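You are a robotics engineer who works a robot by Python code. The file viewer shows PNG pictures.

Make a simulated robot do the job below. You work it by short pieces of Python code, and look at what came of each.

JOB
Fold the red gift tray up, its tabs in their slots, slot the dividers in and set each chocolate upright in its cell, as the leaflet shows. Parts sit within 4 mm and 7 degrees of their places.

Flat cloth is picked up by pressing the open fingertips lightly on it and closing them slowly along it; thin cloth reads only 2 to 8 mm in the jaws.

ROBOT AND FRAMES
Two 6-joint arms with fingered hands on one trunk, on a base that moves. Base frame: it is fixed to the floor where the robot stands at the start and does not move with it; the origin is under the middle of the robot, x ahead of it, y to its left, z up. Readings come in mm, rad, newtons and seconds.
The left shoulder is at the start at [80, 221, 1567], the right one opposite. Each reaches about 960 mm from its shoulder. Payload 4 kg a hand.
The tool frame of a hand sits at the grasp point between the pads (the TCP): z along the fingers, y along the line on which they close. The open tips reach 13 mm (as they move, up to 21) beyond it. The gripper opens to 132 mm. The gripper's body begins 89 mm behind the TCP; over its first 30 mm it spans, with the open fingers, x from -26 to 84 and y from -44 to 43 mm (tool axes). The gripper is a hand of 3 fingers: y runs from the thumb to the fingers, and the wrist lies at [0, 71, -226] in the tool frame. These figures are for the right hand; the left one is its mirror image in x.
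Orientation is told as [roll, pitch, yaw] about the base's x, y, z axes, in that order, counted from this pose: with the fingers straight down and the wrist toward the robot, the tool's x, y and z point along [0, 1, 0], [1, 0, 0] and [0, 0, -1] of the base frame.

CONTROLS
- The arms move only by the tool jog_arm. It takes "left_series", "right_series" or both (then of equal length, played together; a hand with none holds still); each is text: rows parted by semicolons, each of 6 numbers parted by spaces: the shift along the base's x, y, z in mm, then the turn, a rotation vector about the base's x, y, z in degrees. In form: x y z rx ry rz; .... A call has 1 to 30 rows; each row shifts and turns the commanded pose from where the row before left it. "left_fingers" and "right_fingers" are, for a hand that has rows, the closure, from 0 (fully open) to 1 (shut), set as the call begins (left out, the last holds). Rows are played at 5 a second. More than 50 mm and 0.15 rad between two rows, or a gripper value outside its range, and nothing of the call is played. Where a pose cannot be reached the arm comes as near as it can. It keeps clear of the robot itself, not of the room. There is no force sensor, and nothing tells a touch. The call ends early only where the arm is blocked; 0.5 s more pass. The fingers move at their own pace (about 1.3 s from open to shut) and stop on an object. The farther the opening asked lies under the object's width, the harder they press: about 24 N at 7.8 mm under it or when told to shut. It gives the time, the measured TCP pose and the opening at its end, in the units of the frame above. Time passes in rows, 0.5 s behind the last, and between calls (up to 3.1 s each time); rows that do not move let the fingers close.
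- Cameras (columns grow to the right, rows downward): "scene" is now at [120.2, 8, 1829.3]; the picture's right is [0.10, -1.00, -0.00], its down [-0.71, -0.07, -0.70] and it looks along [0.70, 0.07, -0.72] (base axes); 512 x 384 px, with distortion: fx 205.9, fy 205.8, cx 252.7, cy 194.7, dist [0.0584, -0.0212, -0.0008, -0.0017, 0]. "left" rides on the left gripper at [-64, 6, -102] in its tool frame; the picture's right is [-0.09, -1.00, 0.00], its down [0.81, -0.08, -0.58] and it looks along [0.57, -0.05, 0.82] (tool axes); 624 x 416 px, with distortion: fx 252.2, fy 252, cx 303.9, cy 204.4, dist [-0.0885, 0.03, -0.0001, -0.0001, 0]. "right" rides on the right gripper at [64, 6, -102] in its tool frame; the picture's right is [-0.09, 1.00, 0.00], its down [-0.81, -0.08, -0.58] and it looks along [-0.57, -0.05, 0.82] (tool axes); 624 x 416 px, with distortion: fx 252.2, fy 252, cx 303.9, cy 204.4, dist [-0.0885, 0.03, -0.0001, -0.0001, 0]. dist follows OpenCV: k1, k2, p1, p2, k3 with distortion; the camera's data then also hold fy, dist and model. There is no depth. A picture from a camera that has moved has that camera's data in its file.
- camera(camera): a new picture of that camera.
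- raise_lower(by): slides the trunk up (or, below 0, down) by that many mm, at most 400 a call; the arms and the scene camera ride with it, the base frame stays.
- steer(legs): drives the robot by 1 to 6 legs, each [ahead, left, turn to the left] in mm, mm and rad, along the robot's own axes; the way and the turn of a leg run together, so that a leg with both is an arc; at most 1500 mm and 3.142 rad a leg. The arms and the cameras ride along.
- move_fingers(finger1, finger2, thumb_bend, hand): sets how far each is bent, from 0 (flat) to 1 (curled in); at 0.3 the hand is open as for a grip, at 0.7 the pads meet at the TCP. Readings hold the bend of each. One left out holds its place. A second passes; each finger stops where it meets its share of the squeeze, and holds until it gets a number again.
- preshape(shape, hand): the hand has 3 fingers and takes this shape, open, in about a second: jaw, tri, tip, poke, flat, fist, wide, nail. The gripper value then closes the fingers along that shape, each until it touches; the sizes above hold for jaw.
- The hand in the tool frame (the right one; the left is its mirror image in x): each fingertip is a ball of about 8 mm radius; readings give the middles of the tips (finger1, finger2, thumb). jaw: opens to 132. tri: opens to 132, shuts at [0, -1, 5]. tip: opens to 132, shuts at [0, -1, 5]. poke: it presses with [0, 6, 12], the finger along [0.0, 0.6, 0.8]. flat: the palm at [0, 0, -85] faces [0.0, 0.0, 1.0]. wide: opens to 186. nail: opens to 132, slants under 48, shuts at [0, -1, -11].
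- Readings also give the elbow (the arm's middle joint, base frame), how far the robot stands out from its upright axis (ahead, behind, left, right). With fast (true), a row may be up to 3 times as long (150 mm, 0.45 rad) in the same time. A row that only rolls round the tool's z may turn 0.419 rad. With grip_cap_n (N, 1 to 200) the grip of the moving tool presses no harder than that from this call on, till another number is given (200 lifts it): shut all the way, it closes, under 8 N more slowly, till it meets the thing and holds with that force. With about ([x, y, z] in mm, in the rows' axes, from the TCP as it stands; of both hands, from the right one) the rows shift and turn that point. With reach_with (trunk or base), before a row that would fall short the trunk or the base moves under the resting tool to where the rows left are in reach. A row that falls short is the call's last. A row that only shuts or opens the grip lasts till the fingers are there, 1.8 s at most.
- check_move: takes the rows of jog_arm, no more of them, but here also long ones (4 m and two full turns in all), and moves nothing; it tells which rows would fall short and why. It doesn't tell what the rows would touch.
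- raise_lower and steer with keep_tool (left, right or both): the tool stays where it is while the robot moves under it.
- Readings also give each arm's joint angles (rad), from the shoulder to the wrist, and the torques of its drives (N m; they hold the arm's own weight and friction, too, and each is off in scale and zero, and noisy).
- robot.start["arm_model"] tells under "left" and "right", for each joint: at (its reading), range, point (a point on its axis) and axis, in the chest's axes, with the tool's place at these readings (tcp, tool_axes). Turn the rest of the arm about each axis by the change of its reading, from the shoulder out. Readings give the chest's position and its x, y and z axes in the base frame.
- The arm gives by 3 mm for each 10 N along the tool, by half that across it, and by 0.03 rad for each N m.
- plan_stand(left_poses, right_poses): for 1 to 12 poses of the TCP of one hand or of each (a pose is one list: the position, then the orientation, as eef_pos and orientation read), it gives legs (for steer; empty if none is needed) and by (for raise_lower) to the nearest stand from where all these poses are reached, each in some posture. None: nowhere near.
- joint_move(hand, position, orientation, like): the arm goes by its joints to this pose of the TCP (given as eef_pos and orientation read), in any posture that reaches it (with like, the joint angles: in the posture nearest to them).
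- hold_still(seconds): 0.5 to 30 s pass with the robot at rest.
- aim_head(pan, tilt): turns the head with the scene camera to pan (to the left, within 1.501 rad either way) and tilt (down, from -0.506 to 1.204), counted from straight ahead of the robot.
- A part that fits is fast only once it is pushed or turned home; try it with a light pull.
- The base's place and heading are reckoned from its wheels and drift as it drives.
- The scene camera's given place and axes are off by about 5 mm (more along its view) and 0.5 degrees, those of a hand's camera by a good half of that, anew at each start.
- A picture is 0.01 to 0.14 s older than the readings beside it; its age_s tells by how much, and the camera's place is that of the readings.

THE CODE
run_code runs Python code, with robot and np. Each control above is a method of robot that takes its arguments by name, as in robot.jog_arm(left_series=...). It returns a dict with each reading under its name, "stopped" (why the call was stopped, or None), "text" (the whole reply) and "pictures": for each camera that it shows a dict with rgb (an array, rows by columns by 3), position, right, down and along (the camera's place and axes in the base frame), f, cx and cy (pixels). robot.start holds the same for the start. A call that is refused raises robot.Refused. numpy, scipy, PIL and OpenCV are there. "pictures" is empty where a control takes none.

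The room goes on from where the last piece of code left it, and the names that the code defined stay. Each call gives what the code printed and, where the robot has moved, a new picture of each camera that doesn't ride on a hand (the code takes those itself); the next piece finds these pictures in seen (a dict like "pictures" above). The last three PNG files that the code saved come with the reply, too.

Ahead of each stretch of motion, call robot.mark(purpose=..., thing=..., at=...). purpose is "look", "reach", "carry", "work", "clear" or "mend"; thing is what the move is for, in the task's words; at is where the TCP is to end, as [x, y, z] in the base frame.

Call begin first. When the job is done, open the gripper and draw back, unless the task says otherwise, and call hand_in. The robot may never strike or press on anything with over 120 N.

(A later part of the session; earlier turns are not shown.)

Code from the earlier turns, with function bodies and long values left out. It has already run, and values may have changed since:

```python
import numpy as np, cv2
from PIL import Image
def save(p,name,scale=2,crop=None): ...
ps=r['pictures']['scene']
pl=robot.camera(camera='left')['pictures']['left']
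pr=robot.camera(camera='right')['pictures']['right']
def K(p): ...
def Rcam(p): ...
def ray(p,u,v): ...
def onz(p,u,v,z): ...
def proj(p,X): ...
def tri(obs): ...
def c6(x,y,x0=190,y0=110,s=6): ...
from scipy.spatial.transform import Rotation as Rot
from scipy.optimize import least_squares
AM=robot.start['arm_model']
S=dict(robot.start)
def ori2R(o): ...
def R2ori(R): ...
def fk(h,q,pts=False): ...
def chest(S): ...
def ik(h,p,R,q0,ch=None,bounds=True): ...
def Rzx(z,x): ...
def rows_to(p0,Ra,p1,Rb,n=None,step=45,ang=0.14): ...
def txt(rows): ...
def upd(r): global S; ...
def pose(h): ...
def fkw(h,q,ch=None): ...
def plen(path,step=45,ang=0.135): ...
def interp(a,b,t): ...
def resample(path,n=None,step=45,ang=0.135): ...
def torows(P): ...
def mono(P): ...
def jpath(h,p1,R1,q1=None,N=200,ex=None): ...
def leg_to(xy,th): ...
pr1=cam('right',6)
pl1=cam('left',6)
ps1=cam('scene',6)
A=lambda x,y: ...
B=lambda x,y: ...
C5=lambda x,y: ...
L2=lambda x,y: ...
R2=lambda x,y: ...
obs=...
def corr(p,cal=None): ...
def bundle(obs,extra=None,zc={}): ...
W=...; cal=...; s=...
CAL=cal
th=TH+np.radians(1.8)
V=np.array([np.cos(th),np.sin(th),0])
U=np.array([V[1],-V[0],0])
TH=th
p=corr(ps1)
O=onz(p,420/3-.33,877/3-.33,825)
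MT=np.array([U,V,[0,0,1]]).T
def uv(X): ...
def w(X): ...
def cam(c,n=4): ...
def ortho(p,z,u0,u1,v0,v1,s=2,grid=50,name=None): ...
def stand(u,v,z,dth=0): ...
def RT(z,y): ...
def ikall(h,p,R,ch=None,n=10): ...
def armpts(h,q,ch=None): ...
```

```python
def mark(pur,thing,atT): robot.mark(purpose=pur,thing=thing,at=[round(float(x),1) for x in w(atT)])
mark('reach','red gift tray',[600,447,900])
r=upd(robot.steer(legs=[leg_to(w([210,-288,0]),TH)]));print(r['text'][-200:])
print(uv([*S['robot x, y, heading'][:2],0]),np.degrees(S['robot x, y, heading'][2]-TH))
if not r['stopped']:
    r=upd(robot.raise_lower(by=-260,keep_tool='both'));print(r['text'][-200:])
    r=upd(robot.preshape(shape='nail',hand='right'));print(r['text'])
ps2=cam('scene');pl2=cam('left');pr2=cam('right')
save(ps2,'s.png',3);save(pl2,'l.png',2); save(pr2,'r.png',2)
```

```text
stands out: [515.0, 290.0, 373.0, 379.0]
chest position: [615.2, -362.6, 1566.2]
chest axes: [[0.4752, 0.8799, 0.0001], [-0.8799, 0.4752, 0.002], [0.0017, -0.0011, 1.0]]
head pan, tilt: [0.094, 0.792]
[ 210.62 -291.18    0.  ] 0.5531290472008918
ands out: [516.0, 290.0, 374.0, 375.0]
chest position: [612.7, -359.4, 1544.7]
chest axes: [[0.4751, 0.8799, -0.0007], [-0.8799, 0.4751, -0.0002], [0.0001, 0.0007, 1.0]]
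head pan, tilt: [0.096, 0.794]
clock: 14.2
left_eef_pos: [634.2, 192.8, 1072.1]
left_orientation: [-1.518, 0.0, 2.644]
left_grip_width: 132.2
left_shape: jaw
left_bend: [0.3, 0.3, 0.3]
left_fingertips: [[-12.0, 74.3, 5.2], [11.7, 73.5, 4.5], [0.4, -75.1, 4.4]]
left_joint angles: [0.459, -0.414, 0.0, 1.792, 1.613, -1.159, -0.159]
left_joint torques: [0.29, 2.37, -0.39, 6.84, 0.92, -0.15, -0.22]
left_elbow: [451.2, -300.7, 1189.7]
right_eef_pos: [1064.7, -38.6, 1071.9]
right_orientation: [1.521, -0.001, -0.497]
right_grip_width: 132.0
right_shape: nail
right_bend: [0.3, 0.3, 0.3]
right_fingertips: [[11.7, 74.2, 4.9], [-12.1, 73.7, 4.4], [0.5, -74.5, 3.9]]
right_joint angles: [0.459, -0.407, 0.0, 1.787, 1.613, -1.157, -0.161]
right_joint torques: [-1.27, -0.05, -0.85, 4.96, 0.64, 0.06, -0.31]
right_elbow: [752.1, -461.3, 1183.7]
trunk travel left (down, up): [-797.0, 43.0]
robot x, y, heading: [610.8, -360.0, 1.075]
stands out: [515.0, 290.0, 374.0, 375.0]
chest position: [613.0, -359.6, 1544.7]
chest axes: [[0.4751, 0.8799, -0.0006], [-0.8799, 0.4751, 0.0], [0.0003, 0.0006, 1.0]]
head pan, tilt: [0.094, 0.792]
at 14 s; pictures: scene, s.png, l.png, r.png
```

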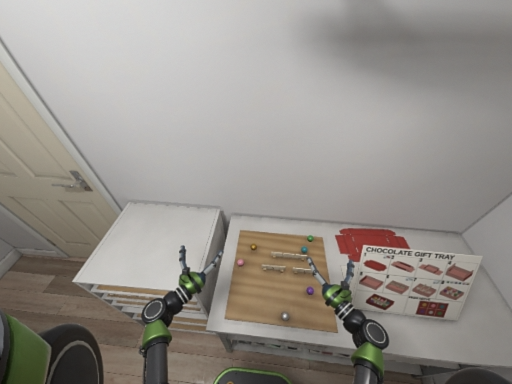

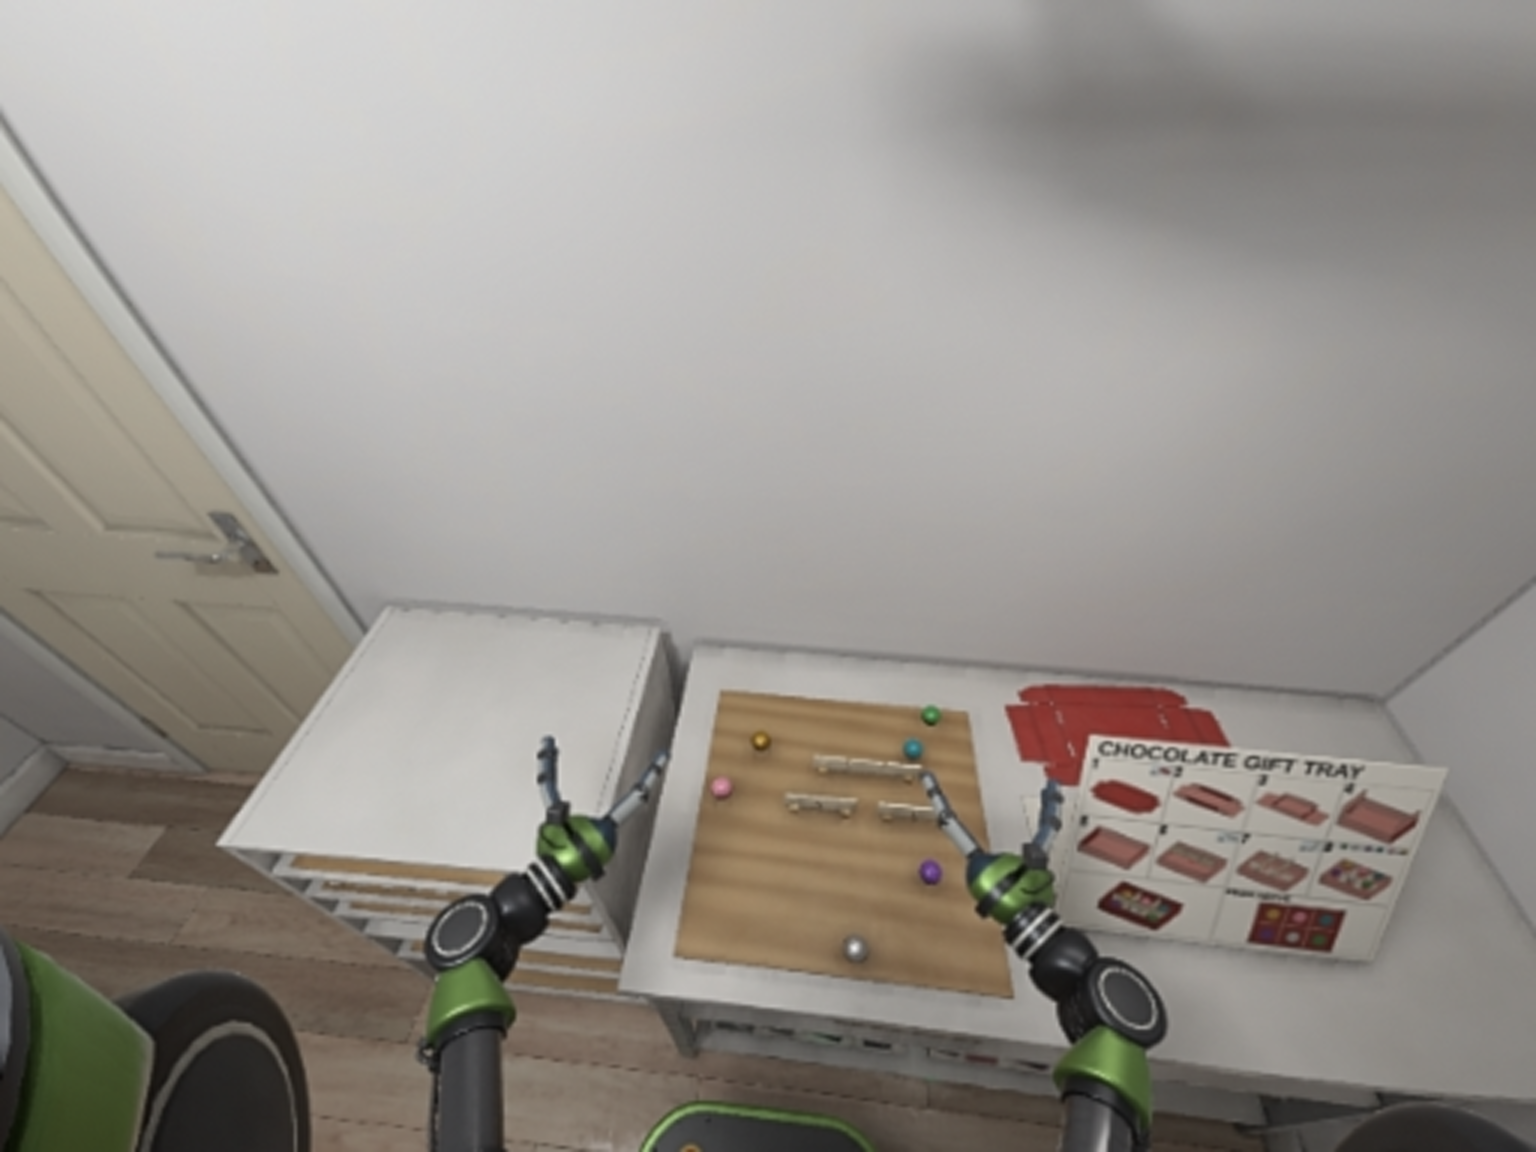

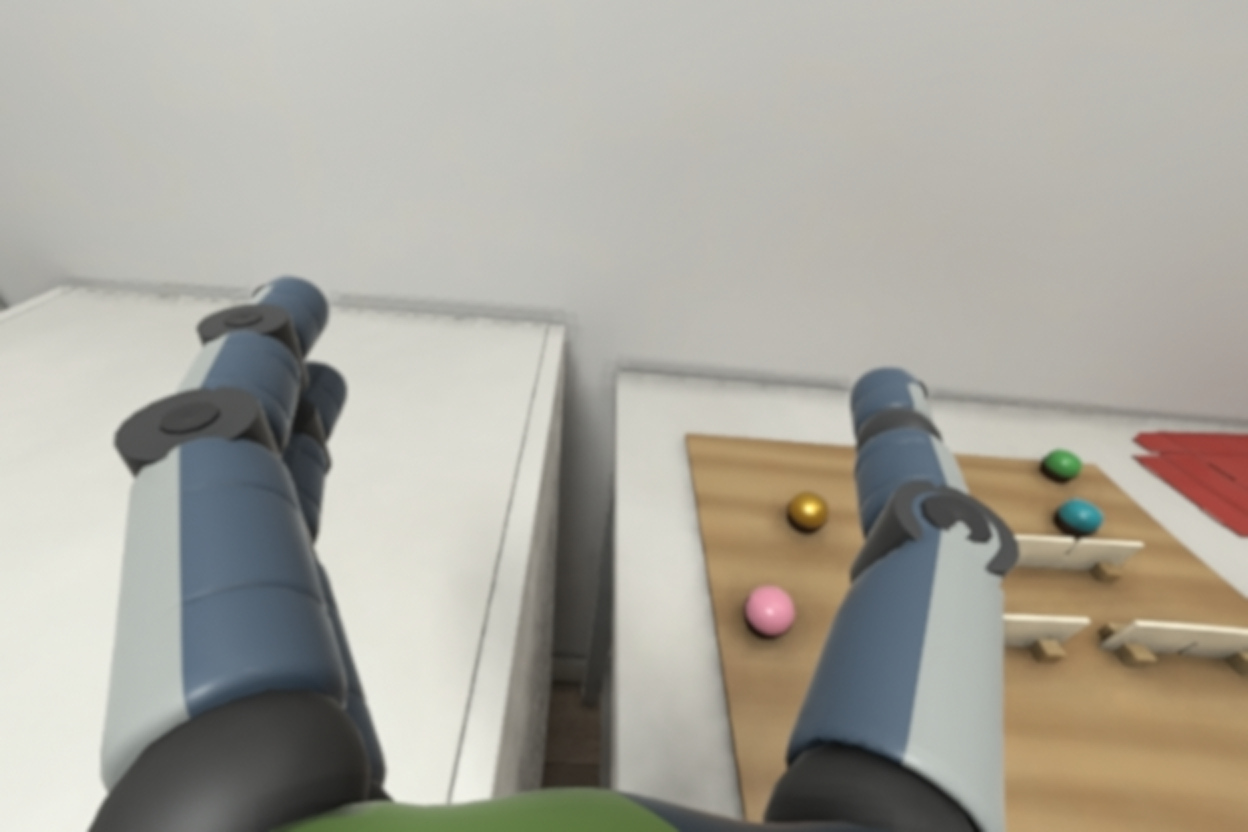

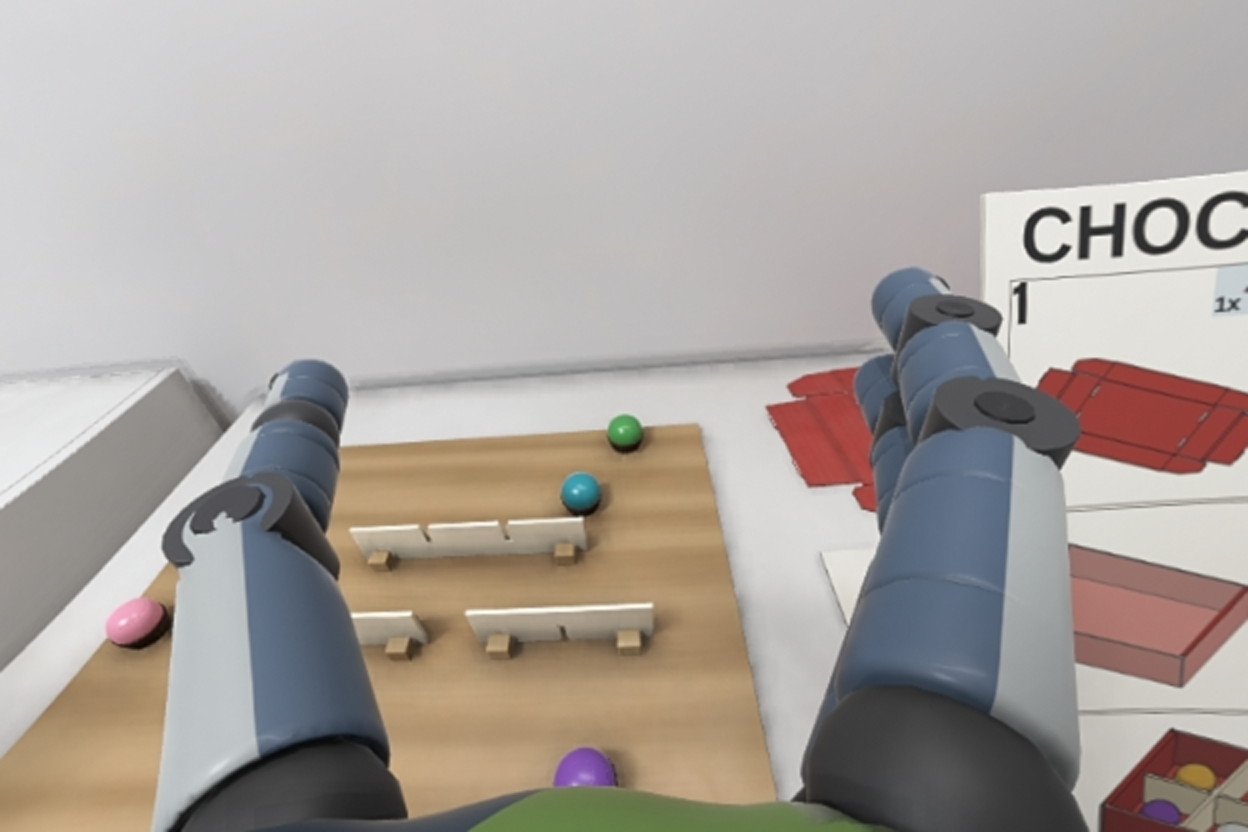

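```python
def spheres(h,q,ch=None,op=132):
    c,C=ch if ch is not None else chest(S); a,B,P=fk(h,q,True); P=[C@p+c for p in P]; a=C@a+c;B=C@B; sx=1 if h=='right' else -1
    out=[]
    for t in np.linspace(0,1,7): out.append((P[1]+(P[3]-P[1])*t,62,'upper'))
    for t in np.linspace(0,1,9)[1:]: out.append((P[3]+(P[5]-P[3])*t,45 if t<1 else 52,'fore'))
    pb=a+B@[0,0,-125]
    for t in (.33,.66,1): out.append((P[5]+(pb-P[5])*t,44,'hand'))
    out.append((a+B@[sx*64,6,-108],22,'cam'))
    g=op/2+8
    for x,s in((12,1),(-12,1),(0,-1)):
        for y,z,rr in((g,4,8),(g+3,-20,11),((g+35)/2+8,-55,13),(35,-85,14)): out.append((a+B@[x,s*y,z],rr,'finger'))
    return [(uv(p),rr,n) for p,rr,n in out]
def boxd(p,lo,hi): return np.linalg.norm(np.maximum(np.maximum(np.array(lo)-p,p-np.array(hi)),0))
LF=np.array([[138,826],[292,1086],[335,826]],np.float32)
def envd(p):
    d2=max(0,-cv2.pointPolygonTest(LF,(float(p[1]),float(p[2])),True)); du=max(0,587-p[0],p[0]-1009)
    return {'leaflet':np.hypot(d2,du),'table':boxd(p,[0,0,0],[1260,585,826]),'cab':boxd(p,[-640,120,0],[-55,600,890]),'wall':588-p[1],'div':boxd(p,[195,262,826],[466,362,862])}
def trace(h,P,ch=None,op=132,q0=None,verbose=True):
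    q=np.array(S[h+'_joint angles']) if q0 is None else q0; best={}; Q=[]; emax=0
    for i,(p,R) in enumerate(P):
        q,e=ik(h,p,R,q,ch); Q.append(q); emax=max(emax,e)
        for x,rr,n in spheres(h,q,ch,op):
            for k,d in envd(x).items():
                if d-rr<best.get(k,(1e9,))[0]: best[k]=(round(float(d-rr)),n,i)
    Q=np.array(Q)
    if verbose: print(h,'ikerr %.1f'%emax,'maxdq %.2f'%np.abs(np.diff(Q,axis=0)).max() if len(Q)>1 else '','q6',Q[:,5].min().round(2),Q[:,5].max().round(2),'q7',Q[:,6].min().round(2),Q[:,6].max().round(2),best)
    return Q
RP=RT([0,0,-1],[-1,-.08,0])
for ex in ([1,1,1,1,1,1,1],[1.5,1,1,1,.8,1,.8]):
    PR=resample(jpath('right',w([595,447,1160]),RP,q1=[.14,.9,0,1,-.7,-1.7,-1.9],ex=ex)); print(len(PR)); trace('right',PR)
    print(np.array([uv(p) for p,R in PR])[::2])
ch=chest(S);ch=(ch[0]-[0,0,235],ch[1]); trace('right',[(w([595,447,z]),RP) for z in(925,826)],ch,op=46,q0=np.array([.14,.9,0,1,-.7,-1.7,-1.9]))
save(pr2,'r.png',8,(360,170,470,290))
```

```text
26
right ikerr 0.0 maxdq 0.11 q6 -1.61 -1.15 q7 -1.88 -0.16 {'leaflet': (6, 'hand', 15), 'table': (109, 'finger', 14), 'cab': (439, 'finger', 4), 'wall': (95, 'fore', 25), 'div': (73, 'finger', 14)}
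[[ 451.82  209.97 1071.9 ]
 [ 445.73  238.71 1062.51]
 [ 439.27  266.43 1053.  ]
 [ 433.54  292.74 1043.2 ]
 [ 429.82  317.38 1033.34]
 [ 429.45  340.2  1024.05]
 [ 433.7   361.17 1016.49]
 [ 443.63  380.33 1012.29]
 [ 459.89  397.7  1013.57]
 [ 482.57  413.26 1022.88]
 [ 511.06  426.76 1043.06]
 [ 543.81  437.68 1077.08]
 [ 578.25  445.04 1127.75]]
26
right ikerr 0.0 maxdq 0.11 q6 -1.61 -1.15 q7 -1.88 -0.16 {'leaflet': (-23, 'hand', 16), 'table': (85, 'finger', 14), 'cab': (445, 'finger', 3), 'wall': (95, 'fore', 25), 'div': (51, 'finger', 13)}
[[ 451.82  209.97 1071.9 ]
 [ 450.04  224.21 1058.34]
 [ 448.91  243.44 1044.9 ]
 [ 448.62  264.23 1031.06]
 [ 450.15  285.47 1017.21]
 [ 454.56  306.58 1004.3 ]
 [ 462.8   327.27  993.84]
 [ 475.5   347.49  987.84]
 [ 492.82  367.28  988.76]
 [ 514.28  386.72  999.44]
 [ 538.61  405.75 1023.01]
 [ 563.61  423.93 1062.76]
 [ 586.05  440.18 1122.05]]
right ikerr 0.0 maxdq 0.33 q6 -1.61 -1.37 q7 -1.88 -1.69 {'leaflet': (38, 'fore', 1), 'table': (-8, 'finger', 1), 'cab': (514, 'upper', 0), 'wall': (95, 'fore', 1), 'div': (102, 'finger', 1)}
at 14 s; pictures: r.png
```

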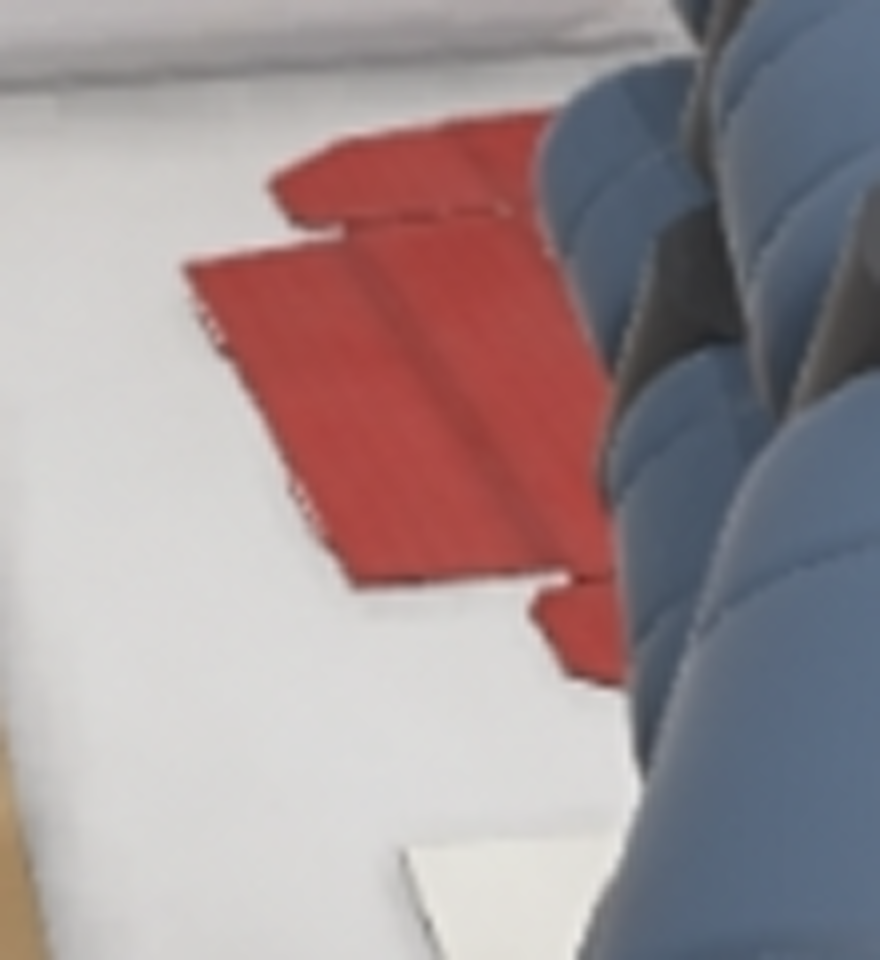

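```python
for ex in ([.7,.7,1,1.2,1,1,1],[.6,.8,1,1.3,1.2,1,1.1],[.7,.8,1,1.5,1,1,1]):
    PR=resample(jpath('right',w([590,447,1160]),RP,q1=[.14,.9,0,1,-.7,-1.7,-1.9],ex=ex)); print(len(PR)); trace('right',PR)
    print(np.array([uv(p) for p,R in PR])[::3].round())
```

```text
27
right ikerr 0.0 maxdq 0.10 q6 -1.61 -1.15 q7 -1.88 -0.16 {'leaflet': (60, 'finger', 2), 'table': (206, 'fore', 0), 'cab': (456, 'finger', 0), 'wall': (90, 'finger', 19), 'div': (198, 'finger', 13)}
[[ 452.  210. 1072.]
 [ 453.  291. 1128.]
 [ 443.  347. 1149.]
 [ 433.  392. 1152.]
 [ 430.  429. 1143.]
 [ 440.  455. 1127.]
 [ 465.  470. 1114.]
 [ 506.  472. 1112.]
 [ 556.  460. 1132.]]
27
right ikerr 0.0 maxdq 0.11 q6 -1.61 -1.15 q7 -1.88 -0.16 {'leaflet': (69, 'finger', 1), 'table': (206, 'fore', 0), 'cab': (456, 'finger', 0), 'wall': (95, 'fore', 26), 'div': (192, 'finger', 14)}
[[ 452.  210. 1072.]
 [ 436.  289. 1128.]
 [ 419.  343. 1149.]
 [ 406.  387. 1151.]
 [ 402.  422. 1140.]
 [ 415.  449. 1123.]
 [ 445.  464. 1109.]
 [ 492.  468. 1108.]
 [ 550.  459. 1130.]]
27
right ikerr 0.0 maxdq 0.10 q6 -1.61 -1.15 q7 -1.88 -0.16 {'leaflet': (66, 'finger', 2), 'table': (206, 'fore', 0), 'cab': (456, 'finger', 0), 'wall': (95, 'fore', 26), 'div': (193, 'finger', 13)}
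[[ 452.  210. 1072.]
 [ 445.  277. 1119.]
 [ 434.  328. 1140.]
 [ 425.  371. 1146.]
 [ 424.  410. 1140.]
 [ 436.  441. 1127.]
 [ 464.  461. 1115.]
 [ 506.  468. 1114.]
 [ 556.  460. 1133.]]
at 14 s; pictures: none, as the robot has not moved
```

```python
CMD={h:pose(h) for h in('left','right')}
def sync(*hs):
    for h in hs or ('left','right'): CMD[h]=pose(h)
def status(h):
    p,R=pose(h); Rt=MT.T@R
    e=MT.T@(p-CMD[h][0]); er=np.degrees(MT.T@Rot.from_matrix(R@CMD[h][1].T).as_rotvec())
    print(h,'T',uv(p),'err',e,'rerr',er,'z',Rt[:,2],'y',Rt[:,1],'w',S[h+'_grip_width'],'bend',S[h+'_bend'],'q',np.array(S[h+'_joint angles']))
    print('   tips tool',S[h+'_fingertips'],'table',[list(uv(p+R@np.array(t)).round(1).tolist()) for t in S[h+'_fingertips']])
def play(left=None,right=None,lf=None,rf=None,quiet=False,**kw):
    Ps={'left':left,'right':right}; Ps={h:P for h,P in Ps.items() if P is not None}
    n=max(len(P) for P in Ps.values())
    Ps={h:list(P)+[P[-1]]*(n-len(P)) for h,P in Ps.items()}
    i=0
    while i<n-1:
        j=min(i+30,n-1); a=dict(kw)
        for h,P in Ps.items():
            a[h+'_series']=txt(torows(P[i:j+1])); f=lf if h=='left' else rf
            if f is not None and i==0: a[h+'_fingers']=float(f)
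        r=upd(robot.jog_arm(**a))
        for h,P in Ps.items(): CMD[h]=P[j]
        extra=[l for l in r['text'].split('\n') if l.split(':')[0] not in S]
        if extra: print('NOTE',extra)
        if r['stopped']: break
        i=j
    if not quiet:
        for h in Ps: status(h)
    return r
def line(h,*wps,n=None,step=45,ang=.135):
    P=[CMD[h]]
    for wp in wps:
        p,R=wp if isinstance(wp,tuple) else (wp,None)
        a=P[-1]; b=(w(p),a[1] if R is None else R); P+=[interp(a,b,t) for t in np.linspace(0,1,11)[1:]]
    return resample(P,n,step,ang)
PL=line('left',uv(CMD['left'][0])+[0,0,150],n=len(PR)-1); trace('left',PL)
c=robot.check_move(left_series=txt(torows(PL)),right_series=txt(torows(PR)));print(c['text'][:300])
if 'every row' in c['text']:
    mark('reach','red gift tray',[590,447,925])
    r=play(left=PL,right=PR,rf=1-46/132)
    pr3=cam('right');ps3=cam('scene');pl3=cam('left')
    save(pr3,'r.png',2);save(ps3,'s.png',3)
```

```text
left ikerr 0.0 maxdq 0.02 q6 -1.17 -1.15 q7 -0.15 0.32 {'leaflet': (542, 'finger', 0), 'table': (211, 'hand', 0), 'cab': (150, 'hand', 0), 'wall': (371, 'finger', 0), 'div': (260, 'finger', 0)}
left hand would fall short: row 5, 6, 7, 8, 9, 10, 11, 12, 13, 14, 15, 16, 17, 18, 19, 20, 21, 22, 23, 24, 25, 26 (row 5: the arm would meet the robot's body; short by 5.0 mm and 0.0 rad; the last pose is in reach with the trunk moved by -100.0 mm; with reach_with the robot looks for a place from wh
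at 14 s; pictures: scene
```

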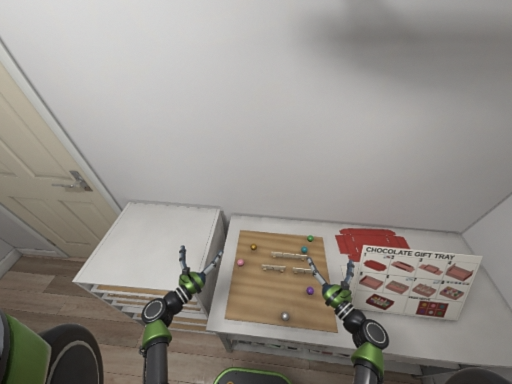

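```python
PL=line('left',uv(CMD['left'][0])+[0,110,150],n=len(PR)-1); trace('left',PL)
c=robot.check_move(left_series=txt(torows(PL)),right_series=txt(torows(PR)));print(c['text'][:300])
if 'every row' in c['text']:
    mark('reach','red gift tray',[590,447,925])
    r=play(left=PL,right=PR,rf=1-46/132)
    pr3=cam('right');ps3=cam('scene');pl3=cam('left')
    save(pr3,'r.png',2);save(ps3,'s.png',3)
```

```text
left ikerr 0.0 maxdq 0.02 q6 -1.15 -1.04 q7 -0.15 0.41 {'leaflet': (541, 'finger', 9), 'table': (211, 'hand', 0), 'cab': (150, 'hand', 0), 'wall': (261, 'finger', 26), 'div': (260, 'finger', 0)}
every row is in reach
left fingertips at the last pose, as now bent (base frame): [[623.0, 328.0, 1235.0], [622.0, 327.0, 1211.0], [753.0, 255.0, 1224.0]]
right fingertips at the last pose, as now bent (base frame): [[1229.0, 121.0, 1156.0], [1239.0, 143.0, 1156.0], [1370.0, 70.0, 1157.0]]
left T [ -38.21  312.3  1224.1 ] err [-1.31 -1.69  2.  ] rerr [-0.    0.    0.06] z [-0.01  1.   -0.05] y [-1.   -0.01  0.  ] w 132.2 bend [0.3, 0.3, 0.3] q [ 0.31 -0.17  0.    2.05  1.34 -1.05  0.41]
   tips tool [[-12.0, 74.3, 5.2], [11.7, 73.5, 4.5], [0.4, -75.1, 4.4]] table [[-112.6, 317.5, 1235.8], [-111.7, 315.5, 1212.2], [36.9, 317.3, 1223.5]]
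right T [ 590.86  446.12 1162.4 ] err [ 0.87 -0.81  2.36] rerr [ 0.01 -0.11  0.  ] z [ 0.  0. -1.] y [-1.   -0.08 -0.  ] w 45.4 bend [0.6, 0.6, 0.48] q [ 0.15  0.87  0.    0.97 -0.68 -1.65 -1.91]
   tips tool [[12.1, 30.1, -10.6], [-11.8, 30.6, -11.2], [-0.9, -32.3, -11.8]] table [[561.8, 431.7, 1172.9], [559.4, 455.4, 1173.5], [623.0, 449.6, 1174.3]]
at 21 s; pictures: scene, r.png, s.png
```

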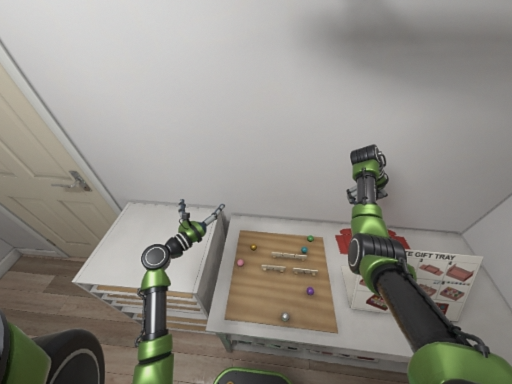

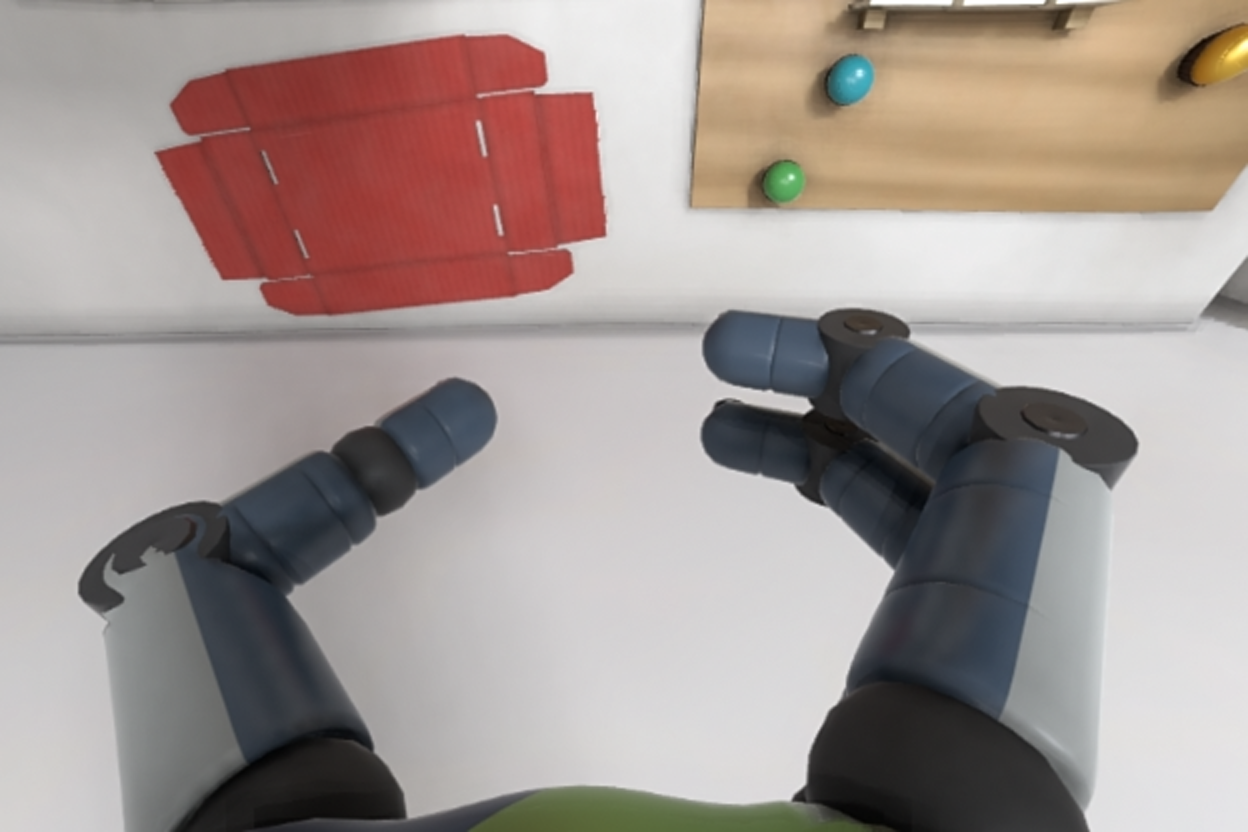

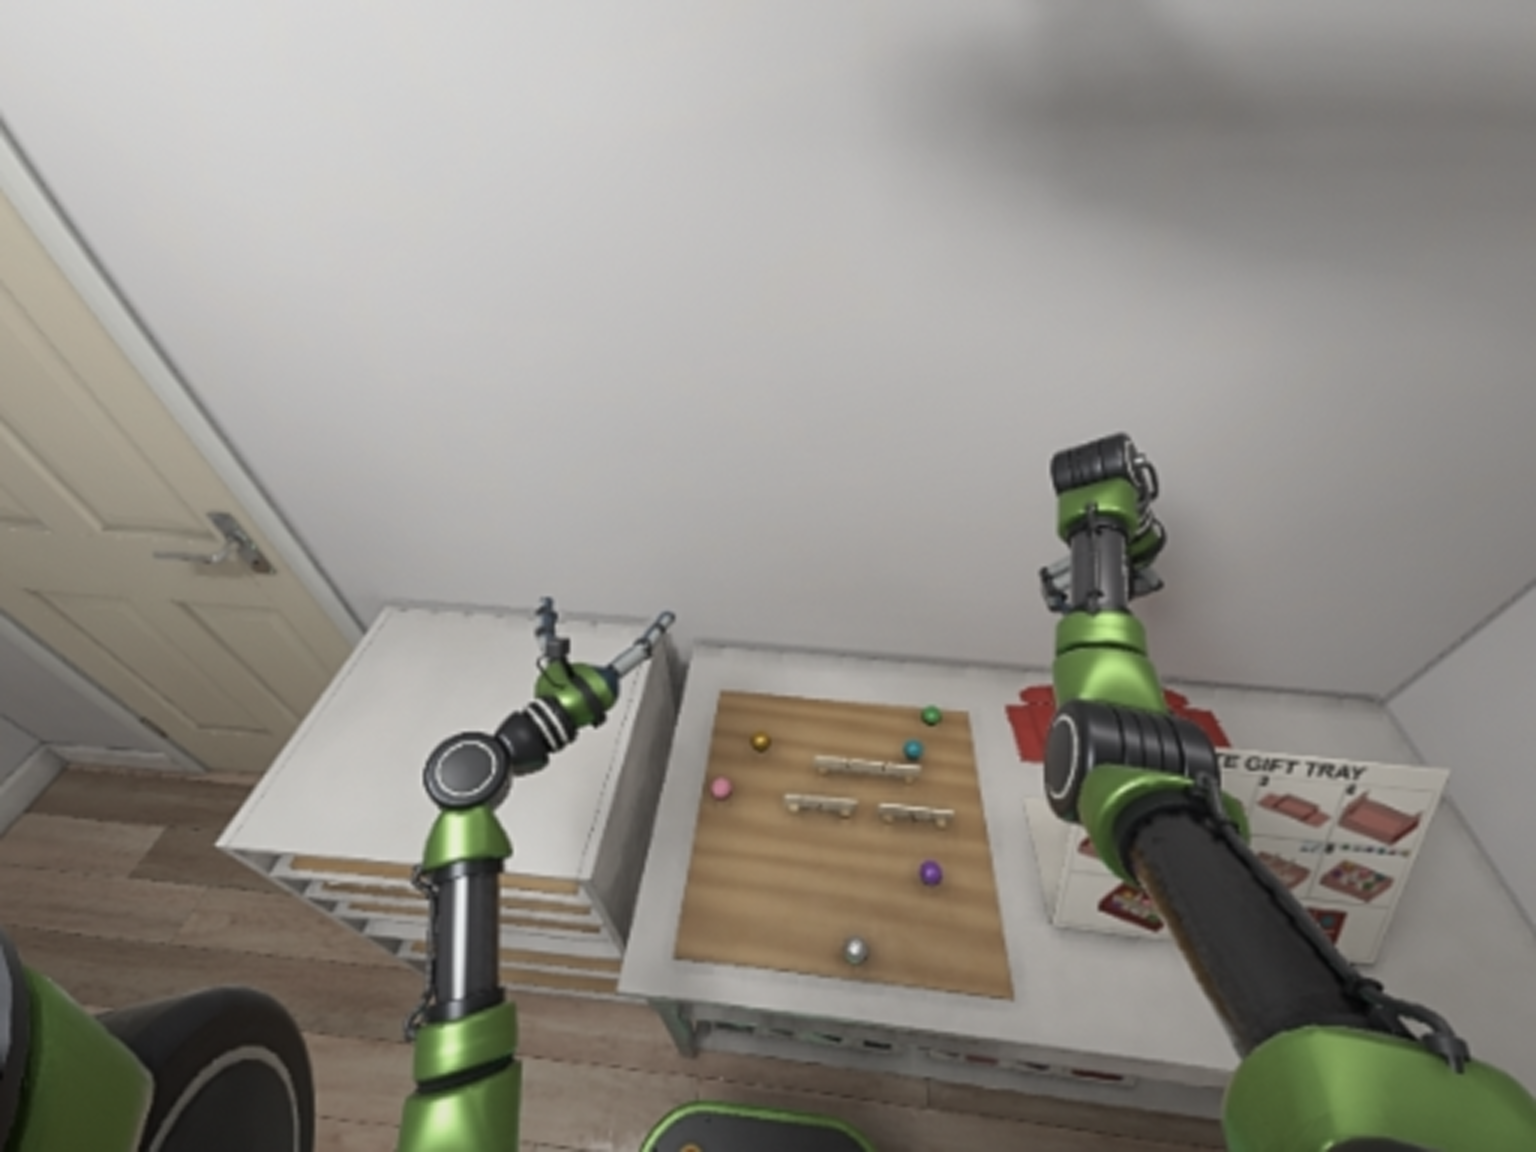

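```python
ortho(pr3,826,400,1000,320,600,2.5,name='a.png')
r=upd(robot.raise_lower(by=-235));print(S['chest position'],[l for l in r['text'].split('\n') if l.split(':')[0] not in S]); sync(); status('right');status('left')
pr4=cam('right');ps4=cam('scene');pl4=cam('left')
save(pr4,'r.png',2); ortho(ps4,826,-700,1000,-60,660,1,name='s.png')
```

```text
[614.7, -357.7, 1310.5] []
right T [591.87 445.32 930.2 ] err [0. 0. 0.] rerr [0. 0. 0.] z [ 0.  0. -1.] y [-1.   -0.08 -0.  ] w 45.4 bend [0.6, 0.6, 0.48] q [ 0.15  0.88  0.    0.97 -0.68 -1.64 -1.91]
   tips tool [[12.1, 30.1, -10.6], [-11.8, 30.6, -11.2], [-0.9, -32.3, -11.8]] table [[562.8, 430.9, 940.7], [560.4, 454.6, 941.3], [624.0, 448.8, 942.1]]
left T [-38.5  311.79 988.2 ] err [0. 0. 0.] rerr [0. 0. 0.] z [-0.01  1.   -0.05] y [-1.   -0.01  0.  ] w 132.2 bend [0.3, 0.3, 0.3] q [ 0.31 -0.17  0.    2.05  1.34 -1.05  0.41]
   tips tool [[-12.0, 74.3, 5.2], [11.7, 73.5, 4.5], [0.4, -75.1, 4.4]] table [[-112.8, 317.0, 999.9], [-112.0, 315.0, 976.3], [36.6, 316.8, 987.6]]
at 24 s; pictures: scene, a.png, r.png, s.png
```

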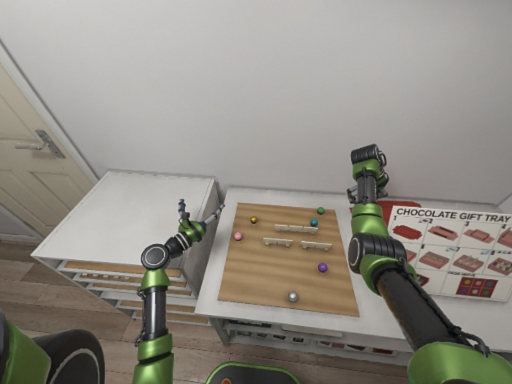

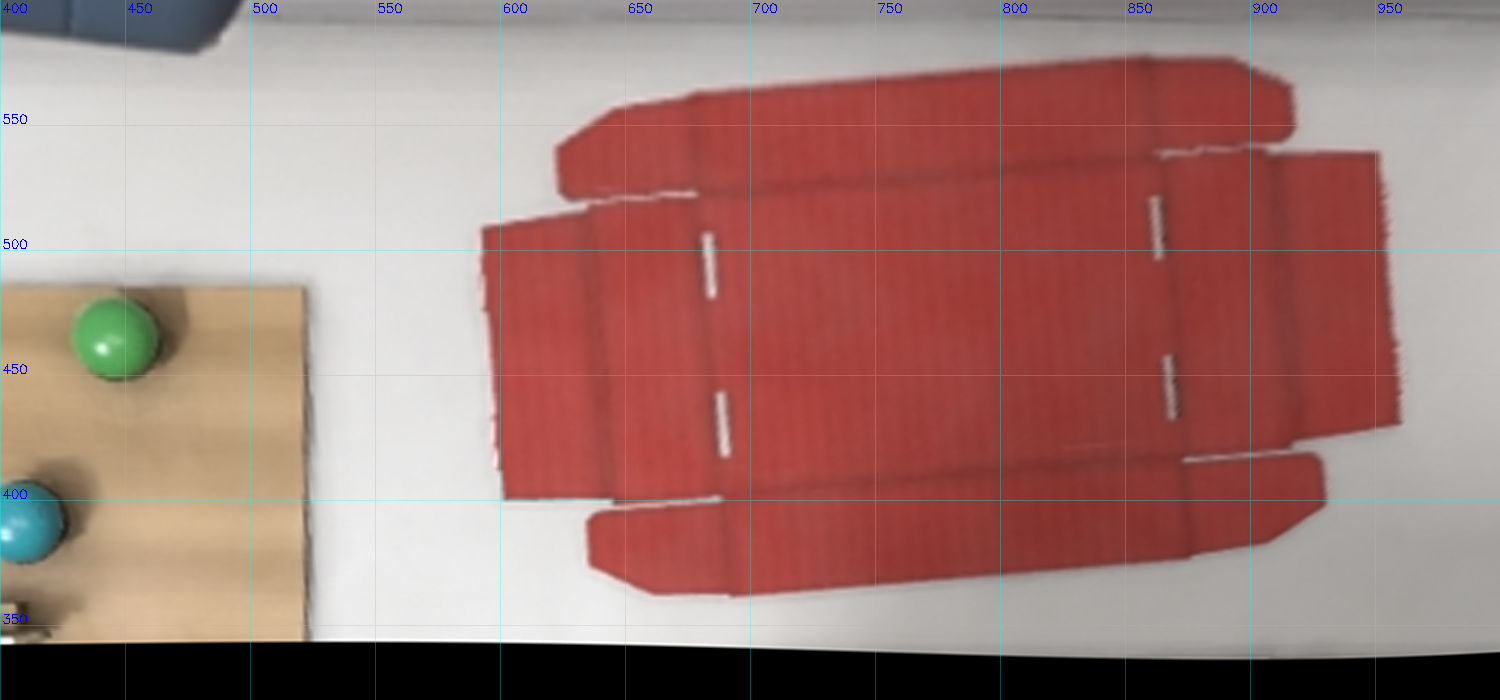

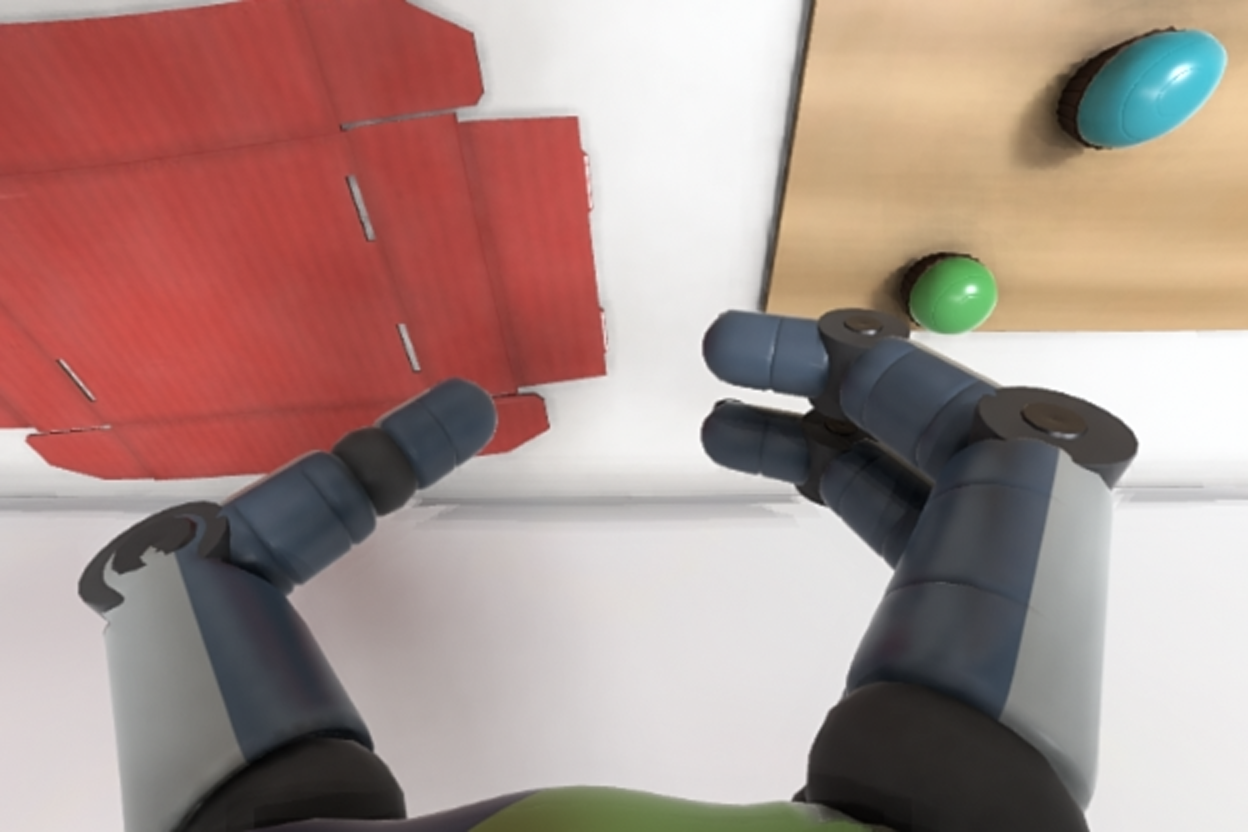

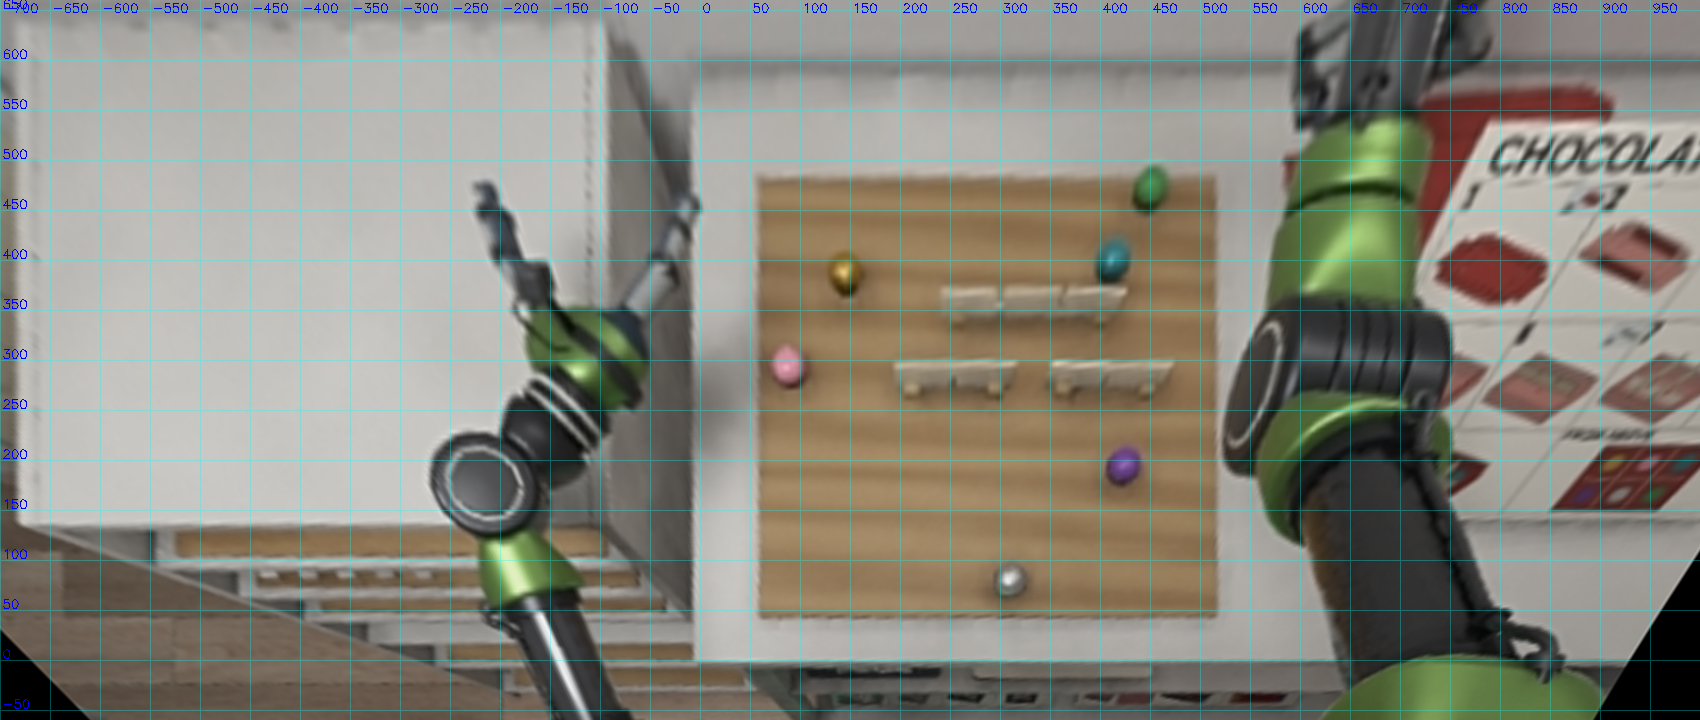

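```python
def zoom(p,crop,s,name,marks=None,tick=10):
    x0,y0,x1,y1=crop; im=cv2.resize(p['rgb'][y0:y1,x0:x1],None,fx=s,fy=s,interpolation=cv2.INTER_CUBIC)
    for x in range(int(np.ceil(x0/tick))*tick,x1,tick):
        X=int((x-x0+.5)*s); cv2.line(im,(X,0),(X,6),(0,0,255),1); cv2.putText(im,str(x),(X-12,18),0,.38,(0,0,255),1)
    for y in range(int(np.ceil(y0/tick))*tick,y1,tick):
        Y=int((y-y0+.5)*s); cv2.line(im,(0,Y),(6,Y),(0,0,255),1); cv2.putText(im,str(y),(8,Y+4),0,.38,(0,0,255),1)
    if marks is not None:
        for u,v in marks: cv2.drawMarker(im,(int((u-x0+.5)*s),int((v-y0+.5)*s)),(0,255,0),cv2.MARKER_CROSS,9,1)
    Image.fromarray(im).save(name)
zoom(pr4,(160,0,420,240),6,'a.png'); zoom(pr3,(220,10,420,170),8,'b.png'); zoom(pr4,(220,140,460,260),7,'c.png')
```

```text
at 24 s; pictures: a.png, b.png, c.png
```

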